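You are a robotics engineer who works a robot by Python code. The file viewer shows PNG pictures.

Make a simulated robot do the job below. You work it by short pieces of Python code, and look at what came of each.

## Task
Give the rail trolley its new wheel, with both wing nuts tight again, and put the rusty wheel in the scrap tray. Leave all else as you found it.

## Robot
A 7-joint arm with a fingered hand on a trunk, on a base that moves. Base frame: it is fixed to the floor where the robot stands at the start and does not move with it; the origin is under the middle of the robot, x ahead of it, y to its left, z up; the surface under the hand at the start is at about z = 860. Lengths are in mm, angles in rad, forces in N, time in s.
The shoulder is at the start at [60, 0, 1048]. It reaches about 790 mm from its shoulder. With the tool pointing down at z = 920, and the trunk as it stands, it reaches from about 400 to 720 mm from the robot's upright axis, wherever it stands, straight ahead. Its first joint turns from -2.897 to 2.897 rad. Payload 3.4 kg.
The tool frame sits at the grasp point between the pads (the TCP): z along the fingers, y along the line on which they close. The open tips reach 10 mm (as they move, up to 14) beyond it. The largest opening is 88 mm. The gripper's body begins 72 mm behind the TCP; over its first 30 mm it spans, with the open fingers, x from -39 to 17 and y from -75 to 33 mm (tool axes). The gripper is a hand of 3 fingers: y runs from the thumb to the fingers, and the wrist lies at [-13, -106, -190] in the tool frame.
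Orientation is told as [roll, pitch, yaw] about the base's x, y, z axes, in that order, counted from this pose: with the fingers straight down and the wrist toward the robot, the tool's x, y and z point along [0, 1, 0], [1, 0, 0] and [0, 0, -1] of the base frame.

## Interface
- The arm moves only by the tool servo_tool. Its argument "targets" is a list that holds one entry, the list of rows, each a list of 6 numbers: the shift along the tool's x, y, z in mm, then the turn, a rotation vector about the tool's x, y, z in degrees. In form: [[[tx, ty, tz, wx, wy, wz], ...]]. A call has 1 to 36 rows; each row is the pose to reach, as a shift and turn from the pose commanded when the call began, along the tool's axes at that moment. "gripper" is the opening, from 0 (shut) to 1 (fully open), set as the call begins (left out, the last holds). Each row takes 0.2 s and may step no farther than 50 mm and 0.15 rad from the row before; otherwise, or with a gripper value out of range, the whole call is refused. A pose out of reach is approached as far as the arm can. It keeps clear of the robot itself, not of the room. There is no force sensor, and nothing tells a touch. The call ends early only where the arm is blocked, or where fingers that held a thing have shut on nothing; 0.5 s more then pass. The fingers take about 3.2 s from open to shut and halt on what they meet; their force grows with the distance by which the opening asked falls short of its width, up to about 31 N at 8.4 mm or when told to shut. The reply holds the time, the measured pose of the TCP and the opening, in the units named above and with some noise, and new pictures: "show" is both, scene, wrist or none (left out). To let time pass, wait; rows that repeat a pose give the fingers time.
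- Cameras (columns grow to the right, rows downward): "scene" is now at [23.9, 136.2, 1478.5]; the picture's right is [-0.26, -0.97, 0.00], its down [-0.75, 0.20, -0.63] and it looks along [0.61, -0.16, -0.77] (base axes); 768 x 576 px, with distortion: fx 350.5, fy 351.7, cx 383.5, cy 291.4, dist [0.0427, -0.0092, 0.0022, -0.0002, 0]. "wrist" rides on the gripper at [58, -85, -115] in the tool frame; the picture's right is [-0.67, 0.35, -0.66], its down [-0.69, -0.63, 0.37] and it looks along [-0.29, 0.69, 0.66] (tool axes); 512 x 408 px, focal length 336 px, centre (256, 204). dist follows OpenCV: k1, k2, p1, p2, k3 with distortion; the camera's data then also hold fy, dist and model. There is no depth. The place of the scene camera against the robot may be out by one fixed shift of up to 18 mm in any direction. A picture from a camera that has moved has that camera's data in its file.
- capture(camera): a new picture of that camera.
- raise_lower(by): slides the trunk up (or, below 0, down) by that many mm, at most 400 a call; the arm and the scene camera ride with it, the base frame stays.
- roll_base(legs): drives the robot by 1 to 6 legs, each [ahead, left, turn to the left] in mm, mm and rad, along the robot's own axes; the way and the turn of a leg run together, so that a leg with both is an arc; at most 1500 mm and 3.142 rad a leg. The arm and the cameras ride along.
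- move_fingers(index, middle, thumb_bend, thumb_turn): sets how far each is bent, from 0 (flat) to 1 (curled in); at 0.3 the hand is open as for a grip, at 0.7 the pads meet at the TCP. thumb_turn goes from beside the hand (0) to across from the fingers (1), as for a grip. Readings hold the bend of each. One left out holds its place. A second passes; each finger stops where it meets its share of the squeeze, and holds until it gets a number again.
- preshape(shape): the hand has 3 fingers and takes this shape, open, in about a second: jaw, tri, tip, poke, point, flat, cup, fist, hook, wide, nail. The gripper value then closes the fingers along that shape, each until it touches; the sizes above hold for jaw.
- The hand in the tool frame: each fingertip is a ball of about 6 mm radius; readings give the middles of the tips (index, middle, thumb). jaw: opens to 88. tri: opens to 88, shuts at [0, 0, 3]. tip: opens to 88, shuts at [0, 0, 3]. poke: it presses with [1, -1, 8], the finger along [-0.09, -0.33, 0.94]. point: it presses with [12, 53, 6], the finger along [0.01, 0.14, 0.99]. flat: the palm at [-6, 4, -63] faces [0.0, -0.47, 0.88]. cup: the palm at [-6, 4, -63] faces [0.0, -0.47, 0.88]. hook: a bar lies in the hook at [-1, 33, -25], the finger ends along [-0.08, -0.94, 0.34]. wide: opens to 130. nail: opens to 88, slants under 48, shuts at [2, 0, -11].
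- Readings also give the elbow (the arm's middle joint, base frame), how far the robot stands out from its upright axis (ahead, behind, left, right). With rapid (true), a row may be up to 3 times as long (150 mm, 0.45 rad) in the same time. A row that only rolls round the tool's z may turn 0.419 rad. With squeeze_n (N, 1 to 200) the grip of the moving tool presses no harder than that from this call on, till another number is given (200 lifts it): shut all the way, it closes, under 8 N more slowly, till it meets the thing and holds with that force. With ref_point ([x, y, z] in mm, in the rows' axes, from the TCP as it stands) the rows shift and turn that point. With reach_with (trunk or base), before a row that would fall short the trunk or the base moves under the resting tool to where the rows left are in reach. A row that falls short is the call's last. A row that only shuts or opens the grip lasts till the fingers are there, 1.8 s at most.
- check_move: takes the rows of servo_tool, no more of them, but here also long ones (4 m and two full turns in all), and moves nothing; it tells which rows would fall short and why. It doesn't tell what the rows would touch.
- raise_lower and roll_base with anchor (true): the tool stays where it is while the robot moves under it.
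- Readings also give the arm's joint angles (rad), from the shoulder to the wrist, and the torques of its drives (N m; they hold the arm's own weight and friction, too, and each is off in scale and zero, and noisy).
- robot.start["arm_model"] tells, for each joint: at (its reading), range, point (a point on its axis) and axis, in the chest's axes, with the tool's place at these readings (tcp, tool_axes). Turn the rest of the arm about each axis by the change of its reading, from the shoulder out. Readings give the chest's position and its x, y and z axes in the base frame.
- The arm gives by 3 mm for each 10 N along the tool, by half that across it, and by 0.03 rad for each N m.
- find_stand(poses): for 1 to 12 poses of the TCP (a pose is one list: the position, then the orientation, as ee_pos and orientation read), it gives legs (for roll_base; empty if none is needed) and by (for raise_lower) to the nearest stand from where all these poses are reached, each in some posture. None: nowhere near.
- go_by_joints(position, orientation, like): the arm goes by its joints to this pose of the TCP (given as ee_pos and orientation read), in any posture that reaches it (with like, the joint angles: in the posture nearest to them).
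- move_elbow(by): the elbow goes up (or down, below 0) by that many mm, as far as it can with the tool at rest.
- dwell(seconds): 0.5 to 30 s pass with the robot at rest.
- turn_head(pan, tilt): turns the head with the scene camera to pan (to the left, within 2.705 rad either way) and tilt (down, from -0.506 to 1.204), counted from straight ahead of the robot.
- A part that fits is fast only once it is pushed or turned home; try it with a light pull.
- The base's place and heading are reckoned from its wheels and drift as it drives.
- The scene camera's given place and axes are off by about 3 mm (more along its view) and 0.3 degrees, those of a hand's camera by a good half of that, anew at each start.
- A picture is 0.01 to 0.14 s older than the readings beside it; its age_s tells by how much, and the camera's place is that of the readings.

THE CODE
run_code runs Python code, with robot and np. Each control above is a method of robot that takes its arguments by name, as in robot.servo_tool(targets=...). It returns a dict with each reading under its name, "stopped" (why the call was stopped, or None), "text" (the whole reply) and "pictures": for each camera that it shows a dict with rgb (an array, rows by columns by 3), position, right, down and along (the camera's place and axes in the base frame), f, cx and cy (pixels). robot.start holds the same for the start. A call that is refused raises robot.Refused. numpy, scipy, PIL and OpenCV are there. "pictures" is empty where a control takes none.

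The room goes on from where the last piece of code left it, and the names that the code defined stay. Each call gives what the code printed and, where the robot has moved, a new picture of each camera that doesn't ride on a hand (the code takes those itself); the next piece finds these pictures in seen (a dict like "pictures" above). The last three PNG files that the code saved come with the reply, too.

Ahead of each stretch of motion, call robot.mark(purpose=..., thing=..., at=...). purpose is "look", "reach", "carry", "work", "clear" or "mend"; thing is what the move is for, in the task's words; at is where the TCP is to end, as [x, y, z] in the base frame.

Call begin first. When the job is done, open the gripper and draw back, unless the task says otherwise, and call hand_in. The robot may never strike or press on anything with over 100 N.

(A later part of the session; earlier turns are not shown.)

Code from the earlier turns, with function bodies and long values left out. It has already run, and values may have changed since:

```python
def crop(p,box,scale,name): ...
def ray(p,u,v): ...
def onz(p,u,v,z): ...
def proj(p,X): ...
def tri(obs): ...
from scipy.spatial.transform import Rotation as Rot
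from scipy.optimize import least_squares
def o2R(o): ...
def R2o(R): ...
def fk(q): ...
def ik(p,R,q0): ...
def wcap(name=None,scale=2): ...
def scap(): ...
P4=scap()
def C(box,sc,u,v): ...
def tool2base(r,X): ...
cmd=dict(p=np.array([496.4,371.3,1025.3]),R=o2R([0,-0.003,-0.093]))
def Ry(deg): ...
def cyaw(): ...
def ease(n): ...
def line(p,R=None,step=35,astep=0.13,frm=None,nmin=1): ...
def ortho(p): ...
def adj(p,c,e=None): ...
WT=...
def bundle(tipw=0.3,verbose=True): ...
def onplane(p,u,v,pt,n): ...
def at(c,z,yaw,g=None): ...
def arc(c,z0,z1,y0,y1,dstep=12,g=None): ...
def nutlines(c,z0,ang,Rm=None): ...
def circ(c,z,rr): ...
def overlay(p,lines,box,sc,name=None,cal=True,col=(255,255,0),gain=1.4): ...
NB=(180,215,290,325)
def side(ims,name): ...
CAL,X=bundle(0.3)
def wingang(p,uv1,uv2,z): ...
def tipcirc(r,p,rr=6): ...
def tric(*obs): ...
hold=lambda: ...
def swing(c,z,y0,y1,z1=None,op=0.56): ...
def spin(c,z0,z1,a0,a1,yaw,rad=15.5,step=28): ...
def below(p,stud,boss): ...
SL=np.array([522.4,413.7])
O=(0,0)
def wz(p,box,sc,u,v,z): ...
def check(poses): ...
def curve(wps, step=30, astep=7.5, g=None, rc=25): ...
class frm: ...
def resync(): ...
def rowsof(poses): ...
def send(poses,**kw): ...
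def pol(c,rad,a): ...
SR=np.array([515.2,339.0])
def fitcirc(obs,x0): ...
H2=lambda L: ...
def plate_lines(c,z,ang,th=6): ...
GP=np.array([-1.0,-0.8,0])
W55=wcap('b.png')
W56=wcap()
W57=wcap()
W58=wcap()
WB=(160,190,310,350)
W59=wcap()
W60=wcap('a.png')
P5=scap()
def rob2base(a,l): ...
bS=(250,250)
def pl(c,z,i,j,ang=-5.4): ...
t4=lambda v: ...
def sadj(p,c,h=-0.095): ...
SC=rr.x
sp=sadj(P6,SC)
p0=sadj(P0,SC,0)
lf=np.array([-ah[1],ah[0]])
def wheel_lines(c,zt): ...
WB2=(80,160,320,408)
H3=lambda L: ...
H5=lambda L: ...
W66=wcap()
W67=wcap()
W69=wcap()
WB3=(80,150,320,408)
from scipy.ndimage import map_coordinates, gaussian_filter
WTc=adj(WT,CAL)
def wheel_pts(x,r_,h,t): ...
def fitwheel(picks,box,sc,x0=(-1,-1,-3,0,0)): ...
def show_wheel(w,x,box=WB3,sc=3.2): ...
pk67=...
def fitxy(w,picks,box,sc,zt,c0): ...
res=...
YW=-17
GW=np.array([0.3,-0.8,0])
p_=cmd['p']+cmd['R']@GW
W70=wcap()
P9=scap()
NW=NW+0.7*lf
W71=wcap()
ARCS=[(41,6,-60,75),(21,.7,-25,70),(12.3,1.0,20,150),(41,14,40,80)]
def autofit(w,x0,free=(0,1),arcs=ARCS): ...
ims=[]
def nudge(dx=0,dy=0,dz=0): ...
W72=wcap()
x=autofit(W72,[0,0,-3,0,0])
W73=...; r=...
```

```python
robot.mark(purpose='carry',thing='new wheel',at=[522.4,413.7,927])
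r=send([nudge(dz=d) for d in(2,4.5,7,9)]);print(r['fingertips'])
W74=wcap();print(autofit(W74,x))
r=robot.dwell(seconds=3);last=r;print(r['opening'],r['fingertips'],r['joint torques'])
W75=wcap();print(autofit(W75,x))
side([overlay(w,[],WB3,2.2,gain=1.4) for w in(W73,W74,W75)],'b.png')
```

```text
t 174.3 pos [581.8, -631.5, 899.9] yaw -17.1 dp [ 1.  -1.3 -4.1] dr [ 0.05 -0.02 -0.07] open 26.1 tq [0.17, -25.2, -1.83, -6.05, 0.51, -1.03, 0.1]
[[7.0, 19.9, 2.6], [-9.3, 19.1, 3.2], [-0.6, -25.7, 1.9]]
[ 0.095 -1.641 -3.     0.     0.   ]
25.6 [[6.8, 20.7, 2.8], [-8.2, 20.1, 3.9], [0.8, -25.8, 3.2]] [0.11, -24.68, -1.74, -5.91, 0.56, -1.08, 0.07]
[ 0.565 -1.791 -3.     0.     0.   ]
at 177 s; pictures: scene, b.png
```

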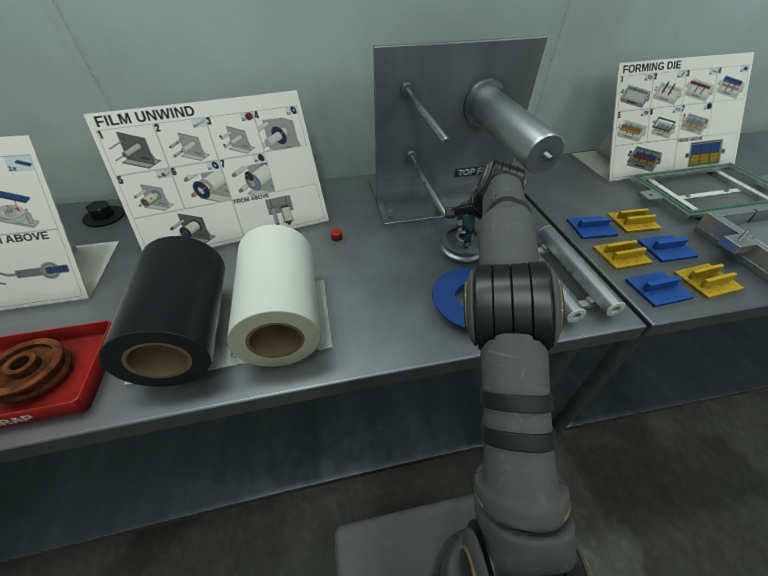

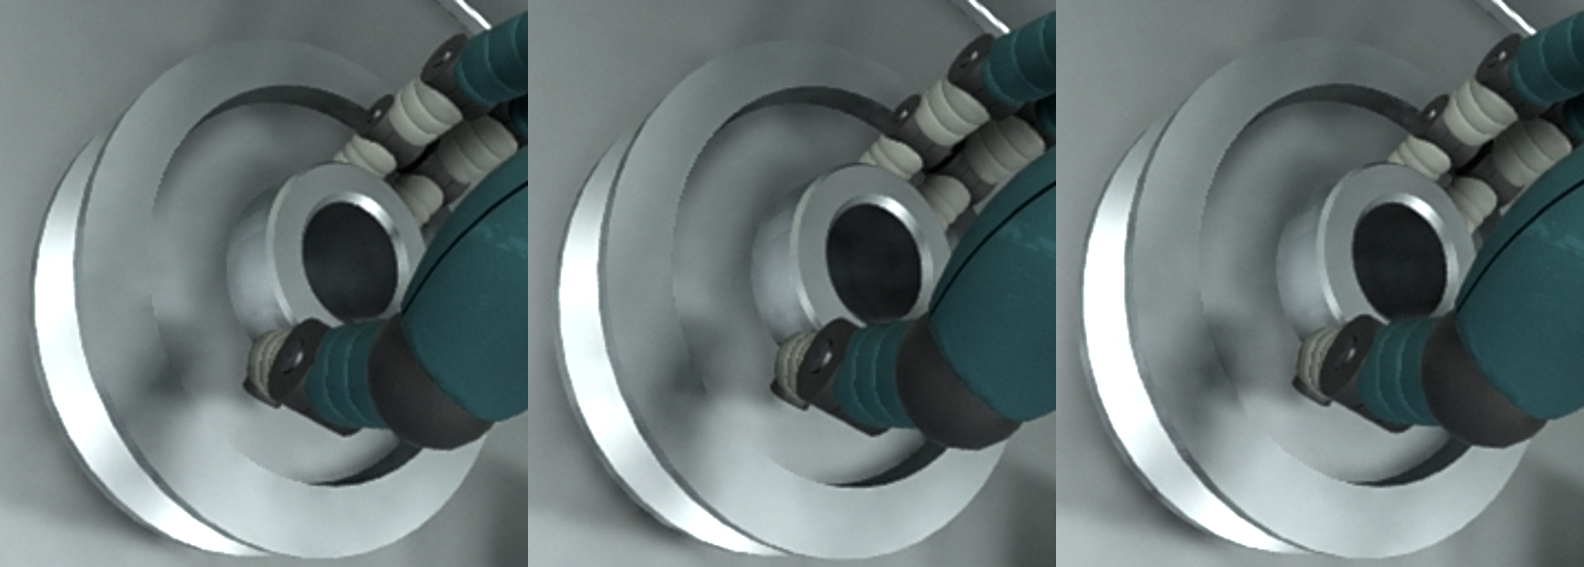

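```python
for w in (W58,W59,W60): print(autofit(w,[-1,0,-3,0,0]))
GW=np.array([0,-1.2,0])
r=send(curve([(574,-628,938,-17),(480,-600,948,-12)],g=GW,step=18,rc=20));print(r['fingertips'])
W76=wcap();print(autofit(W76,x))
side([overlay(w,[],WB3,3,gain=1.4) for w in(W75,W76)],'b.png')
```

```text
[-1.958  0.808 -3.     0.     0.   ]
[-0.885  0.306 -3.     0.     0.   ]
[-1.669  0.429 -3.     0.     0.   ]
t 179.6 pos [481.7, -600.3, 946.7] yaw -12.0 dp [ 0.5 -0.1 -1.3] dr [-0.32 -0.11 -0.03] open 25.0 tq [0.29, -18.33, -0.72, -5.77, 0.65, -0.92, 0.05]
[[8.1, 20.0, 3.3], [-8.2, 20.1, 3.9], [-0.7, -26.2, 2.7]]
[ 0.102 -1.703 -3.     0.     0.   ]
at 180 s; pictures: scene, b.png
```

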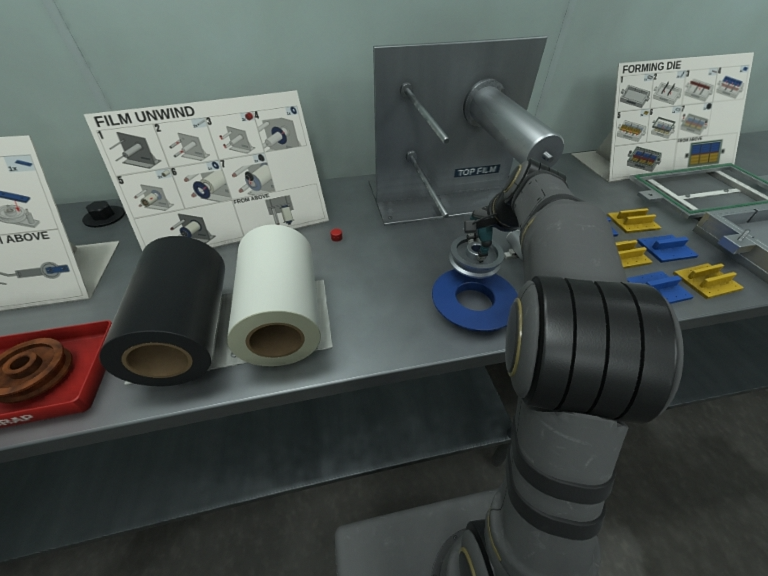

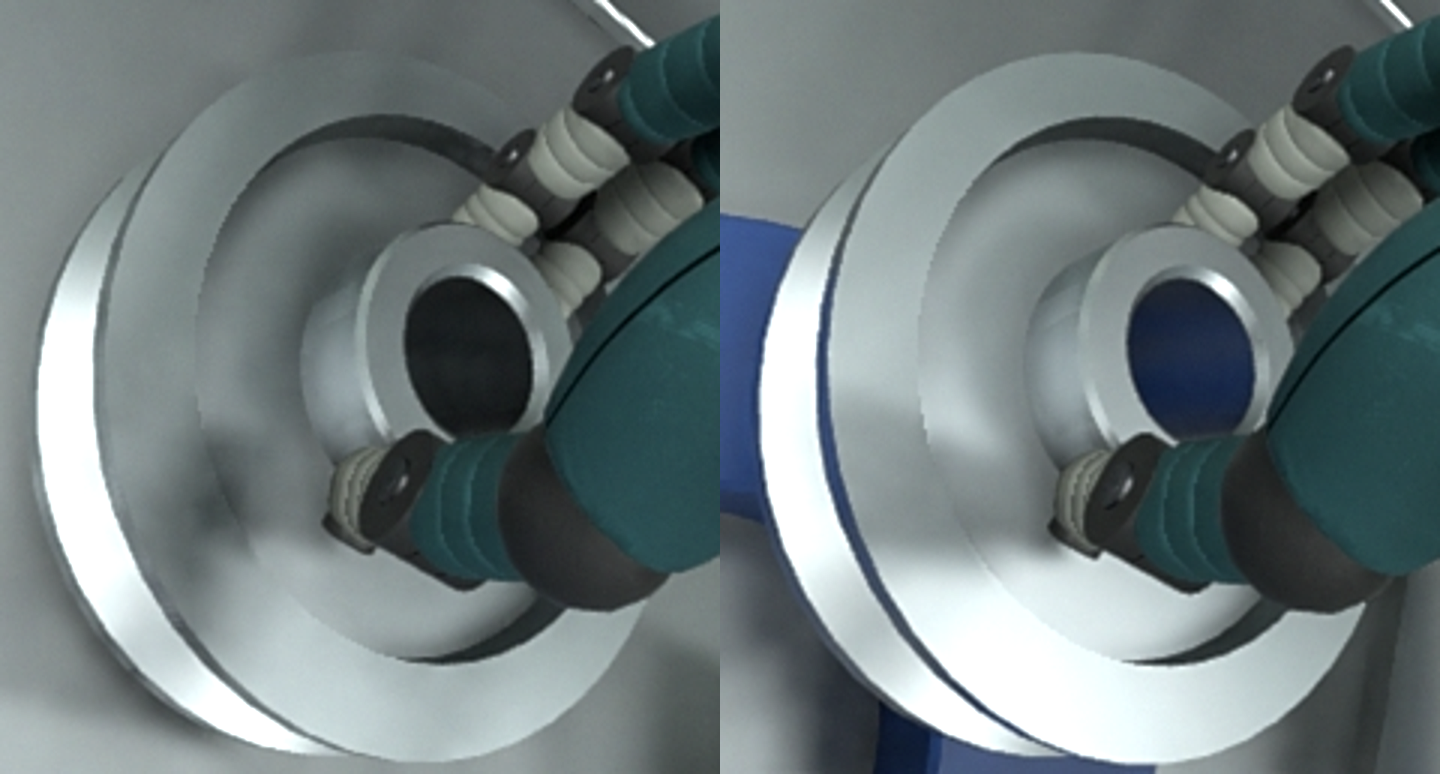

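```python
print(tri([(p0,420,314),(sp,157,360)]),tri([(sadj(P4,SC),719,272),(sp,275,340)]))
q=rob2base(475,-45);print(q)
r=send(curve([(440,-570,985,-9),(*q,1060,-5.7)],g=GW,step=24,rc=40));print(r['fingertips'])
W77=wcap();print(autofit(W77,x))
side([overlay(w,[],WB3,3,gain=1.4) for w in(W76,W77)],'b.png')
```

```text
(array([395.729, -31.301, 939.897]), [0.36717617558630605, 0.36717617558620946]) (array([ 378.356, -198.987,  941.715]), [0.39538461532798985, 0.3953846153279729])
[ 425.626 -488.628]
t 182.0 pos [428.8, -490.3, 1059.6] yaw -5.8 dp [ 2.  -1.6 -0.4] dr [-0.1   0.18 -0.09] open 24.9 tq [0.04, -13.19, 0.53, -6.08, 0.43, -1.1, 0.1]
[[8.1, 20.0, 3.3], [-8.2, 20.1, 3.9], [1.2, -26.5, 2.8]]
[ 0.611 -1.833 -3.     0.     0.   ]
at 182 s; pictures: scene, b.png
```

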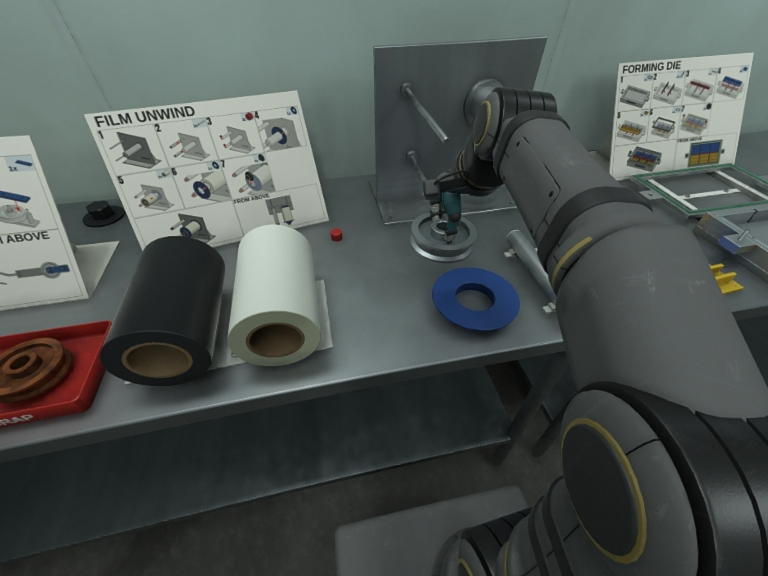

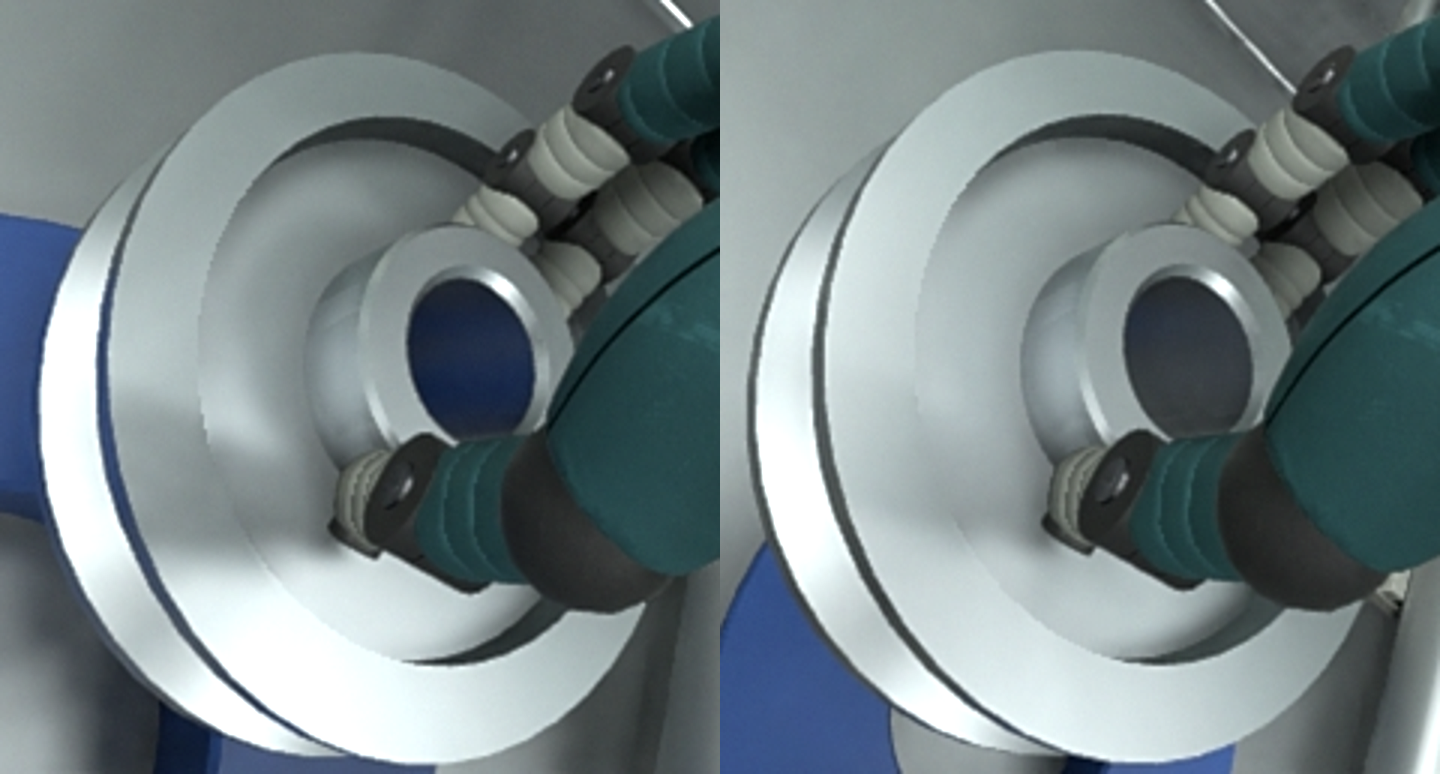

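```python
r=send(line(*at(q,1092,-5.7,GW),step=14))
r=robot.roll_base(legs=[[0,797,0]]);last=r
print(r['text'])
P10=r['pictures']['scene'];W78=wcap('a.png');print(autofit(W78,x))
resync()
```

```text
t 183.0 pos [427.1, -489.5, 1093.4] yaw -5.8 dp [ 0.3 -0.8  1.4] dr [-0.03  0.23 -0.14] open 24.9 tq [0.27, -12.28, 0.26, -6.03, 0.46, -1.07, 0.08]
time_s: 187.4
ee_pos: [508.8, 296.3, 1093.7]
orientation: [-0.002, 0.004, -0.107]
opening: 24.5
shape: jaw
bend: [0.57, 0.57, 0.55, 1.0]
fingertips: [[8.1, 20.0, 3.3], [-6.0, 19.3, 4.2], [1.2, -26.5, 2.8]]
joint angles: [-0.07, -0.073, -0.237, 1.515, 0.096, 1.065, -0.192]
joint torques: [0.19, -12.56, 0.32, -5.84, 0.57, -1.1, 0.04]
elbow: [108.2, 378.5, 1208.0]
trunk travel left (down, up): [-420.0, 170.0]
robot x, y, heading: [39.6, 394.8, -0.108]
stands out: [530.0, 245.0, 263.0, 262.0]
chest position: [37.0, 392.3, 946.6]
chest axes: [[0.9944, -0.106, -0.0002], [0.106, 0.9944, -0.0001], [0.0002, 0.0, 1.0]]
head pan, tilt: [-0.201, 0.799]
[ 1.093 -1.719 -3.     0.     0.   ]
resync 16 [-0.099  0.59  -1.136  0.    -0.001  0.   ] 0.28789779118623104
at 187 s; pictures: scene, a.png
```

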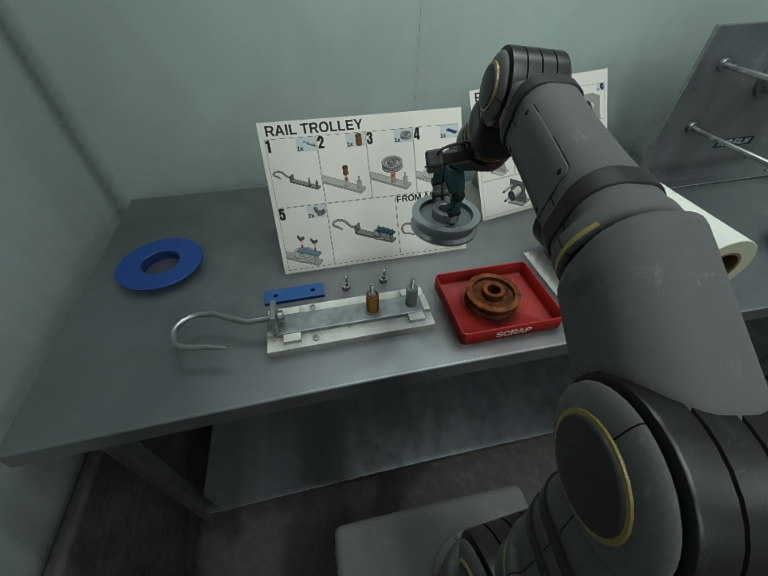

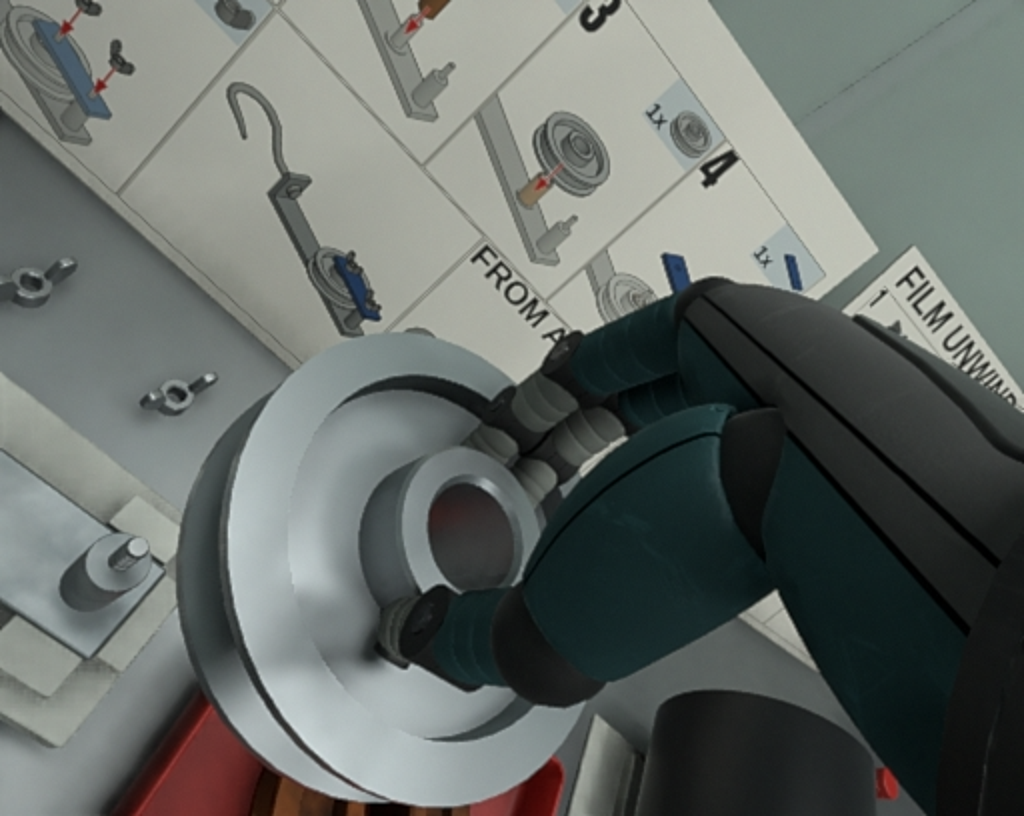

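```python
side([overlay(W78,[],(10,245,100,335),7),overlay(W78,[],(0,115,120,235),5.25)],'a.png')
crop(P10,(250,250,450,370),7,'b.png')
print(wz(W78,O,2,137,546,955.4),wz(W78,O,2,33,283,870.3),wz(W78,O,2,176,394,870.3))
print('old',wz(W55,O,2,614,720,955.4),wz(W55,O,2,342,362,870.3),wz(W55,O,2,480,483,870.3),wz(W55,O,2,425,551,955.4))
```

```text
[512.6 341.6 955.4] [618.6 444.9 870.3] [614.4 364.8 870.3]
old [515.8 338.8 955.4] [621.  443.6 870.3] [617.9 362.3 870.3] [523.1 413.8 955.4]
at 187 s; pictures: a.png, b.png
```

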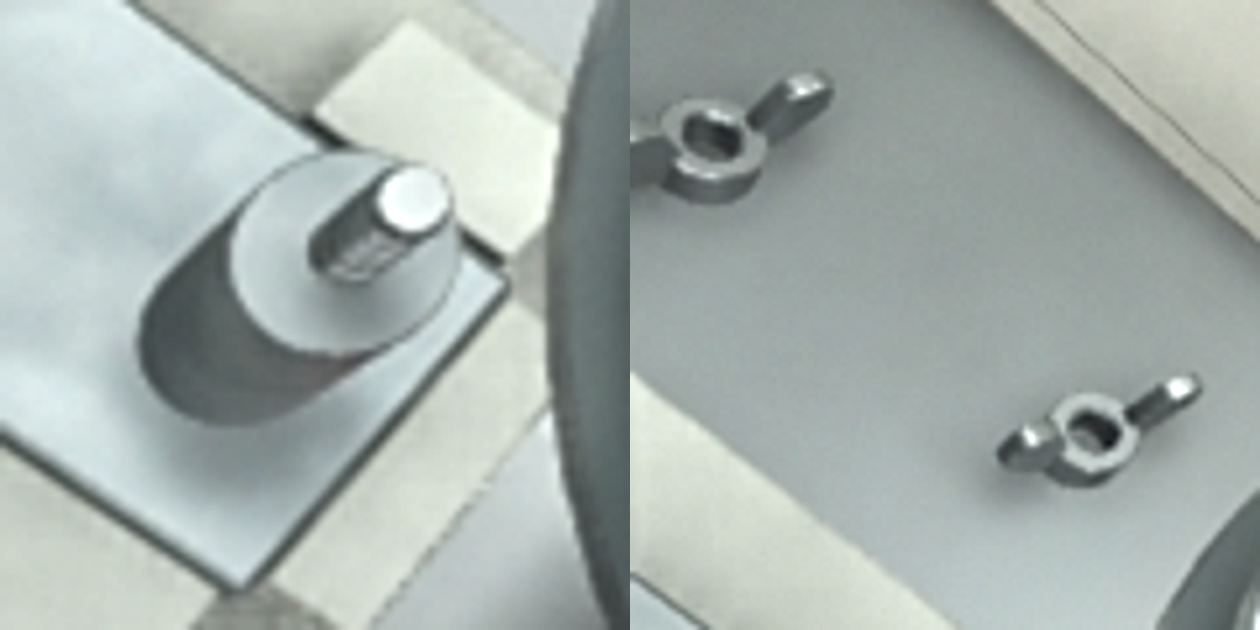

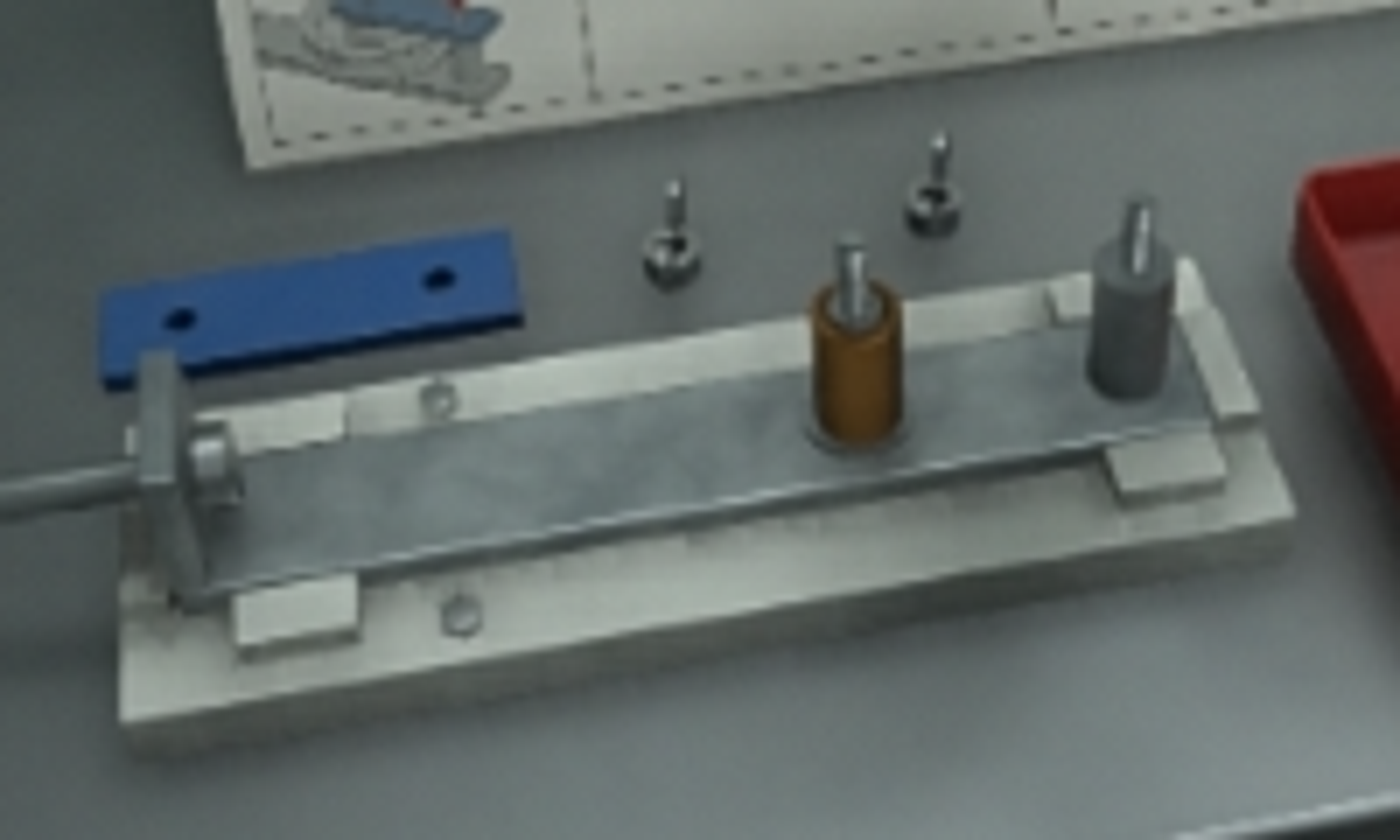

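```python
s10=sadj(P10,SC,-0.107);s5=sadj(P5,SC)
for n,a,b,z in(('studL',(851,243),(498,125),955.4),('studR',(1141,203),(661,104),955.4),('hole',(180,319),(120,165),866),('hole',(439,278),(266,144),866)):
    print(n,(onz(s10,*C(bS,7,*a),z)-onz(s5,*C(bS,4,*b),z)).round(1))
SLo,SRo=SL.copy(),SR.copy()
SL=np.array([519.8,416.0]);SR=np.array([512.4,341.4])
r=send(curve([(514,352,1015,-6)],g=GW,step=26))
W79=wcap('a.png');print(autofit(W79,x))
overlay(W79,[circ(SL,955.4,3),circ(SL,931,12)],(0,190,110,300),8,'b.png');
```

```text
studL [-1.6  1.7  0. ]
studR [-1.8  1.1 -0. ]
hole [-2.7  2.5  0. ]
hole [-2.2  2.4  0. ]
t 188.8 pos [516.2, 351.9, 1014.9] yaw -6.1 dp [ 1.   0.  -0.1] dr [-0.09  0.24 -0.13] open 24.5 tq [-0.06, -12.86, 0.5, -5.93, 0.08, -1.23, 0.11]
[ 1.028 -1.585 -3.     0.     0.   ]
at 189 s; pictures: scene, a.png, b.png
```

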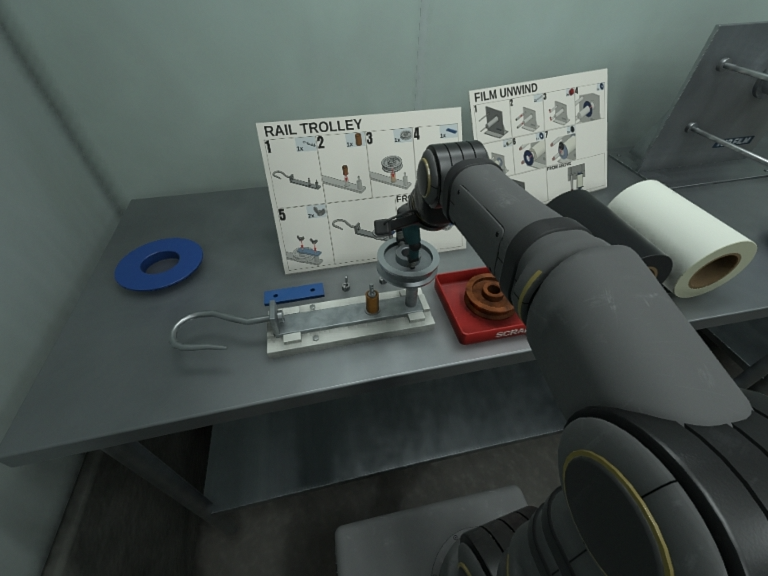

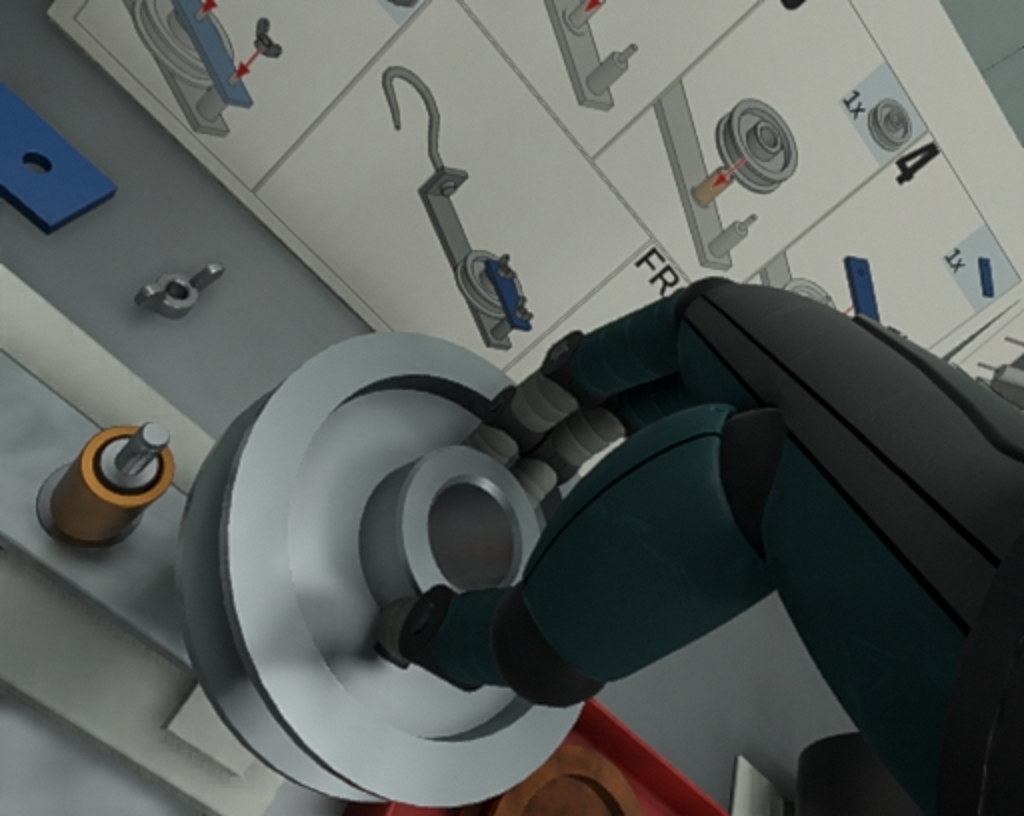

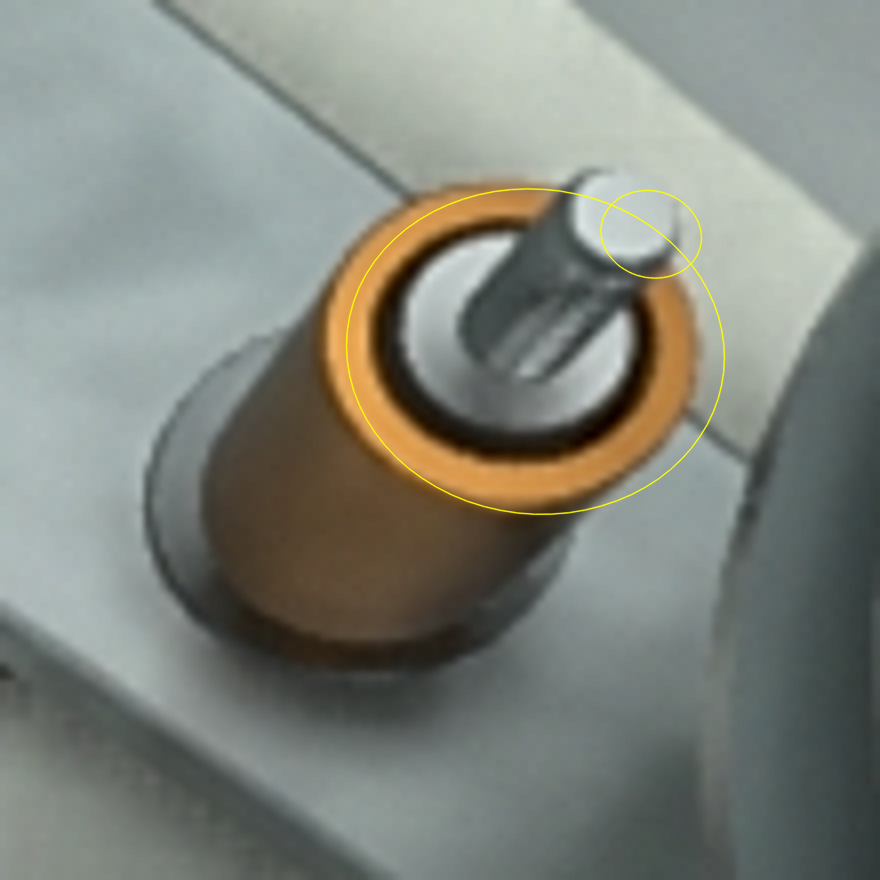

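```python
print(wz(W79,(0,190),8,625,217,955.4),wz(W79,(0,190),8,511,343,931))
A2=[(41,6,-150,75),(21,.7,-25,70),(12.3,1.0,-10,170),(52.3,6.7,-160,-75),(52.3,6.7,30,70),(52,30.5,-60,10)]
ims=[]
for n,w in(('bench',W73),('bench',W72),('lifted',W76),('now',W78),('now',W79)):
    xx=autofit(w,[0.3,-1,-3.5,0,0],free=(0,1,2,3,4),arcs=A2);print(n,xx[:3].round(2),np.degrees(xx[3:]).round(2),(xx[:3]+Rot.from_rotvec([xx[3],xx[4],0]).apply([0,0,38])).round(2))
    if w is W73 or w is W79: ims.append(show_wheel(w,xx,sc=3))
side(ims,'a.png')
```

```text
[519.7 417.9 955.4] [518.9 417.8 931. ]
bench [-0.28 -0.74 -3.09] [-0.97 -0.7 ] [-0.74 -0.1  34.91]
bench [-0.49  0.19 -2.71] [-0.52 -0.57] [-0.87  0.54 35.29]
lifted [-0.11 -1.14 -2.15] [-0.6   1.27] [ 0.73 -0.75 35.84]
now [ 1.07 -1.51 -2.61] [0.31 2.17] [ 2.5  -1.72 35.36]
now [ 1.06 -1.42 -2.54] [0.07 2.26] [ 2.56 -1.47 35.43]
at 189 s; pictures: a.png
```

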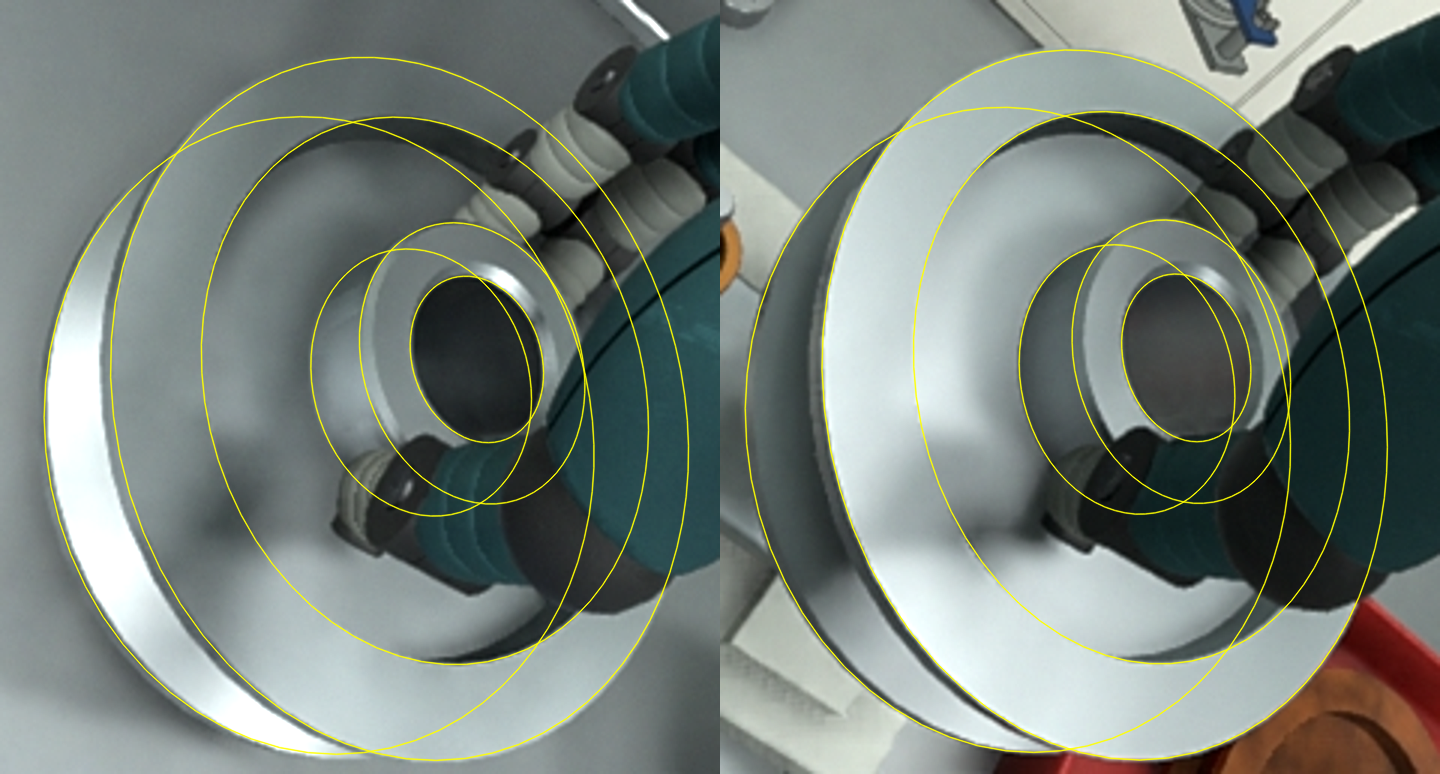

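```python
SL=np.array([519.5,416.9])
BIAS=np.radians([-0.75,-0.63])
def wheel_in_hand(w):
    xx=autofit(w,[0.8,-1.3,-3,0,0.02],free=(0,1,2,3,4),arcs=A2);xx[3:]-=BIAS;return xx
XW=wheel_in_hand(W79)
def wpose(c,zb,XW,yaw=-6):
    Rw=Rot.from_rotvec([XW[3],XW[4],0]).as_matrix();R=Ry(yaw)@Rw.T
    return (np.r_[c,zb]-R@(XW[:3]+Rw@[0,0,38]),R)
a=wpose(SL,972,XW)
ps=line(*a,step=20)+[wpose(SL,z,XW) for z in(964,953,943,937,934)]
r=send(ps)
W80=wcap();xx=wheel_in_hand(W80);print(xx[:3],np.degrees(xx[3:]))
side([overlay(W80,[],NB,6,gain=2.0),overlay(W80,[circ(SL,955.4,3)],NB,6,gain=2.0)],'a.png')
crop(scap(),(325,245,435,325),9,'b.png')
```

```text
t 191.2 pos [521.8, 414.0, 968.7] yaw -6.1 dp [ 1.  -1.6 -0.8] dr [ 0.33  0.06 -0.15] open 24.5 tq [0.16, -12.68, 0.07, -5.89, -0.43, -1.2, 0.09]
[ 0.97  -1.357 -2.291] [0.71  3.578]
at 191 s; pictures: scene, a.png, b.png
```

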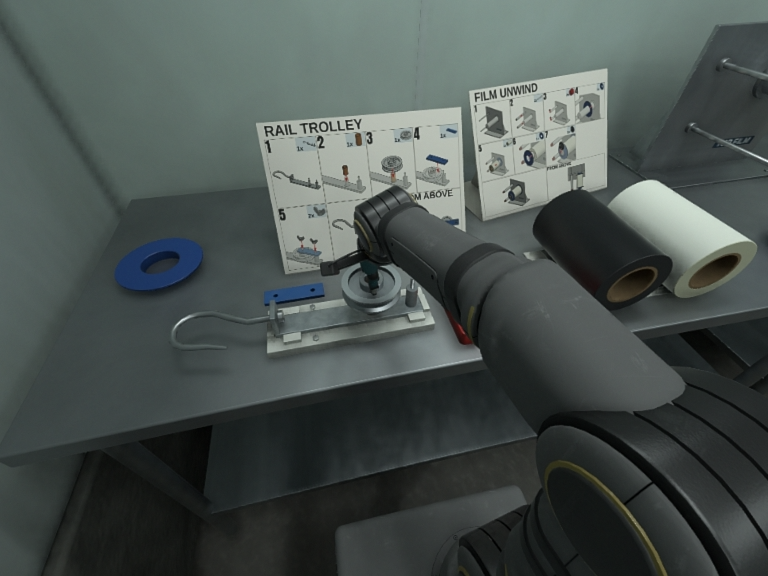

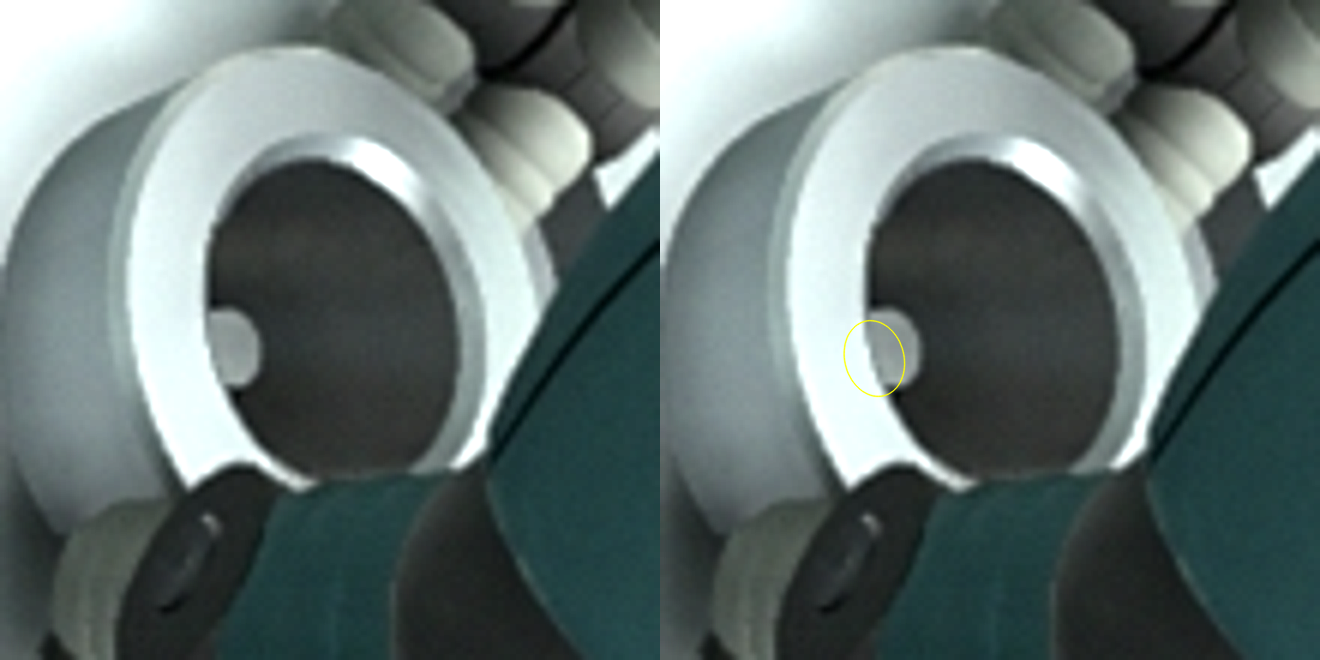

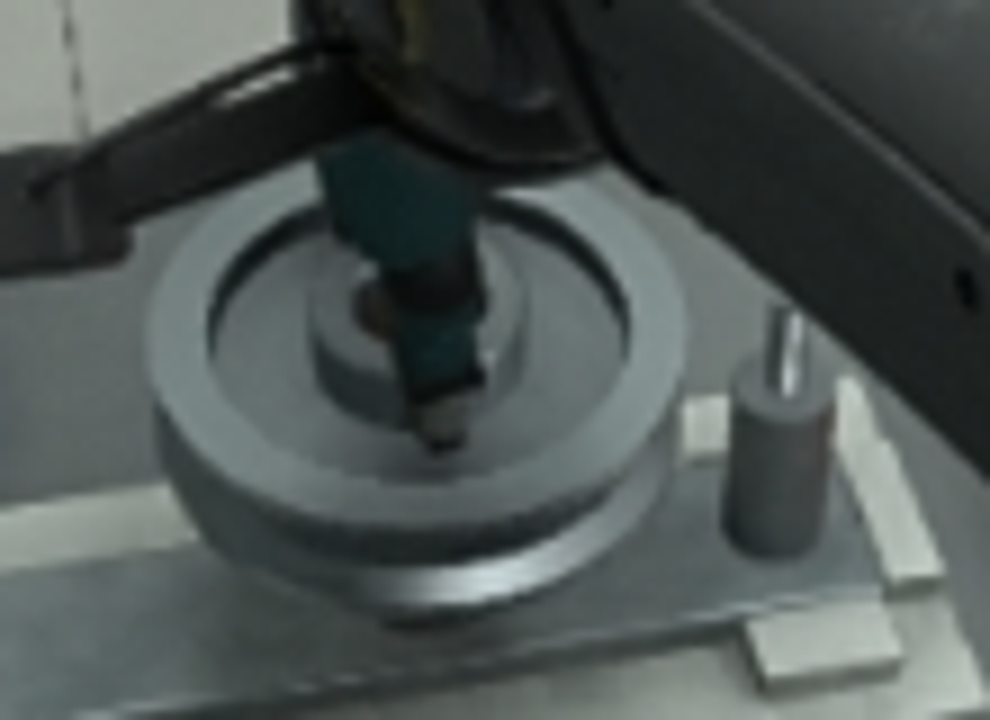

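```python
def cam2base(w,Xt):
    # point given in the tool frame (via the camera) -> base frame as this picture has it
    M0=ortho(WT);M=ortho(w);return w['position']+M@M0.T@(np.array(Xt)-WT['position'])
S_=wz(W80,NB,6,229,348,955.4)
Bb=cam2base(W80,xx[:3]+Rot.from_rotvec([xx[3],xx[4],0]).apply([0,0,38]));Bt=cam2base(W80,xx[:3])
print(S_,Bb,Bt)
d=(S_-Bb)[:2]*0.8
assert np.linalg.norm(d)<3
CW=SL+d
r=send([wpose(CW,z,XW) for z in(932.5,930,927,924)]);print(r['fingertips'])
W81=wcap();x2=wheel_in_hand(W81);print(x2[:3],np.degrees(x2[3:]))
side([overlay(W81,[],NB,6,gain=1.6)],'a.png')
```

```text
[521.  416.  955.4] [519.164 417.452 933.37 ] [519.147 416.763 971.363]
t 192.4 pos [522.0, 413.8, 959.6] yaw -6.1 dp [-0.3 -0.6  0.1] dr [-0.1   0.34 -0.1 ] open 24.5 tq [0.17, -12.77, 0.25, -5.85, -0.51, -1.17, 0.09]
[[8.1, 20.0, 3.3], [-6.0, 19.3, 4.2], [1.5, -26.0, 2.7]]
[ 0.982 -1.411 -2.35 ] [0.742 3.856]
at 192 s; pictures: scene, a.png
```

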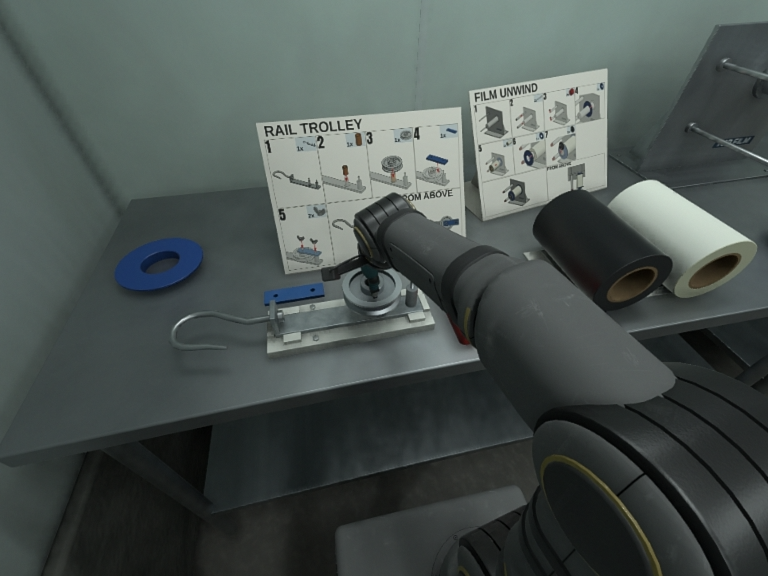

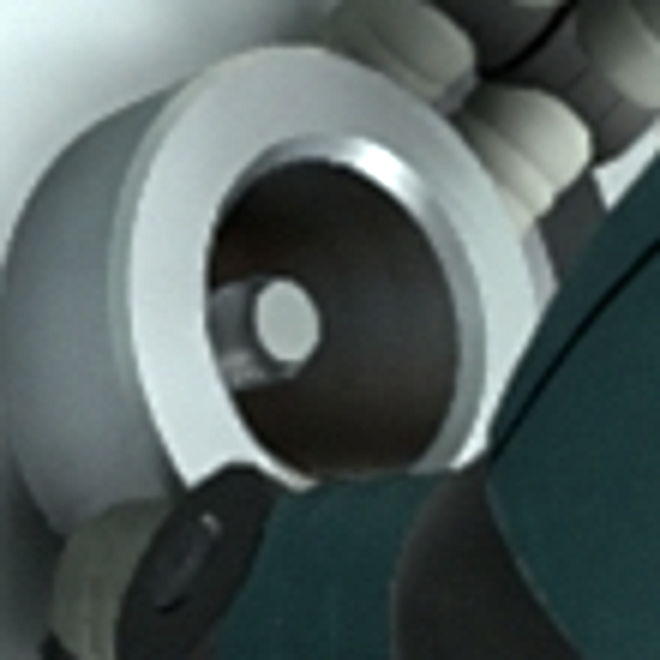

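```python
print(wz(W81,NB,6,286,322,955.4),cam2base(W81,x2[:3]))
r=send([wpose(CW,z,XW) for z in(919,912,905,899,895,892,890)]);print(r['fingertips'])
W82=wcap();x2=wheel_in_hand(W82);print(x2[:3],np.degrees(x2[3:]),cam2base(W82,x2[:3]))
side([overlay(w,[],WB,4.5,gain=1.5) for w in(W57,W82)],'a.png')
```

```text
[519.2 415.7 955.4] [518.49  414.876 961.796]
t 194.1 pos [522.3, 414.7, 927.0] yaw -6.1 dp [-0.   0.3  1.5] dr [-0.11  0.23 -0.1 ] open 24.5 tq [0.44, -9.78, -0.23, -4.05, -0.43, -0.59, 0.03]
[[8.1, 20.0, 3.3], [-6.0, 19.3, 4.2], [1.5, -26.0, 2.7]]
[ 1.403 -1.329 -2.724] [1.59  3.709] [518.699 415.37  932.156]
at 194 s; pictures: scene, a.png
```

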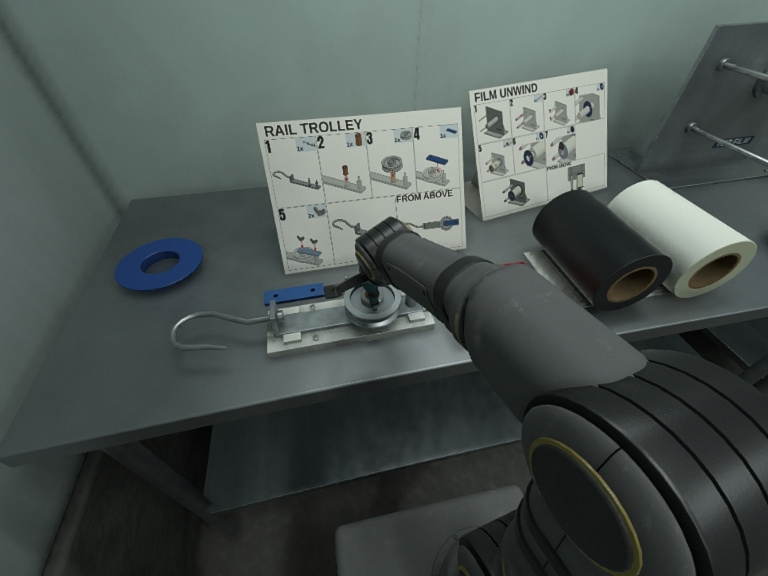

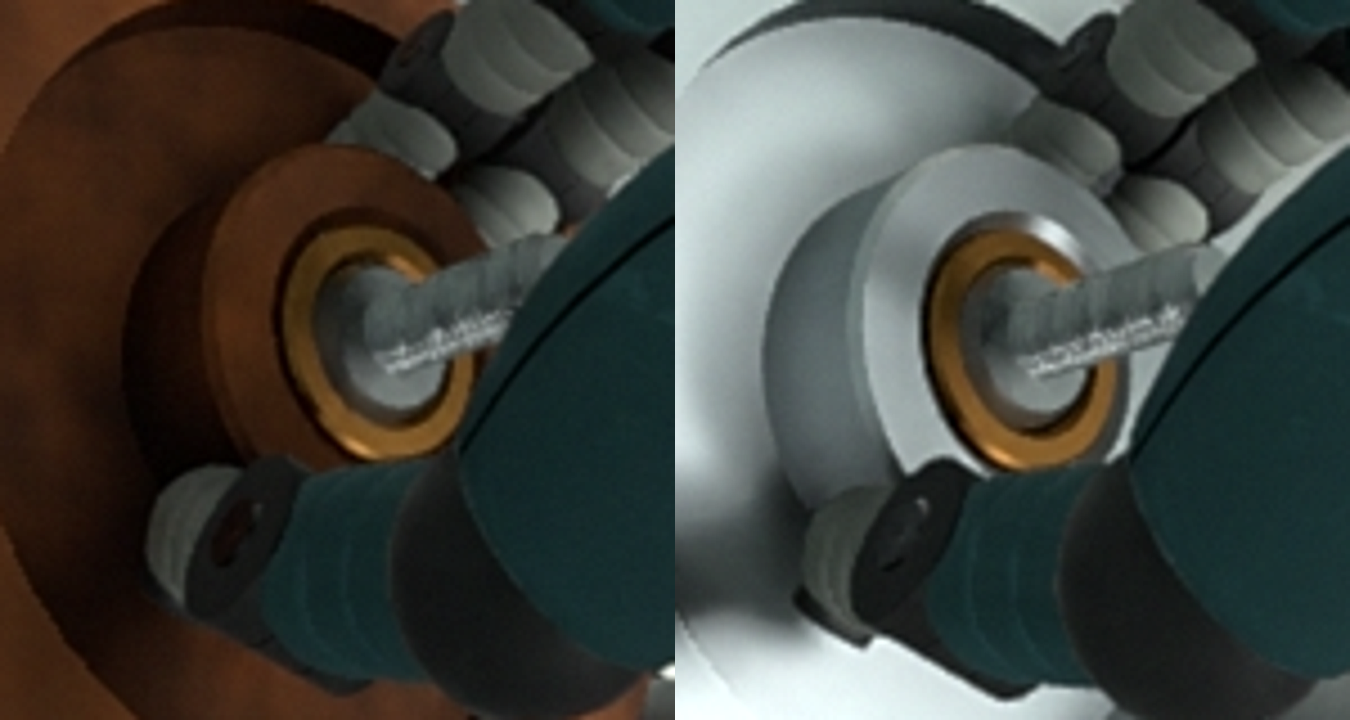

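```python
robot.mark(purpose='clear',thing='new wheel',at=[520,416,975])
r=send(hold(),gripper=0.54)
SL=np.array([519.8,416.0])
ps=[nudge(dz=5),nudge(dz=15)]
ps+=line(*at(SL,978,-5.7,GP),frm=ps[-1],step=18)
r=send(ps)
W83=wcap()
BB=(50,190,330,408)
side([overlay(W55,[],BB,2.8,gain=1.5),overlay(W83,wheel_lines(SL,930)+[circ(SL,955.4,3),circ(SR,955.4,3)],BB,2.8,gain=1.5)],'a.png')
crop(W83,(0,0,512,408),2.5,'b.png')
```

```text
t 195.7 pos [521.9, 415.0, 926.6] yaw -6.0 dp [-0.4  0.6  1.1] dr [-0.06  0.16 -0.04] open 41.7 tq [0.36, -6.33, -0.22, -2.9, -0.13, -0.41, -0.04]
t 197.3 pos [517.9, 416.2, 977.7] yaw -5.6 dp [-2.8 -0.7 -0.3] dr [-0.34  0.09  0.14] open 47.4 tq [0.06, -8.28, 0.14, -3.66, -0.08, -0.37, -0.01]
at 197 s; pictures: scene, a.png, b.png
```

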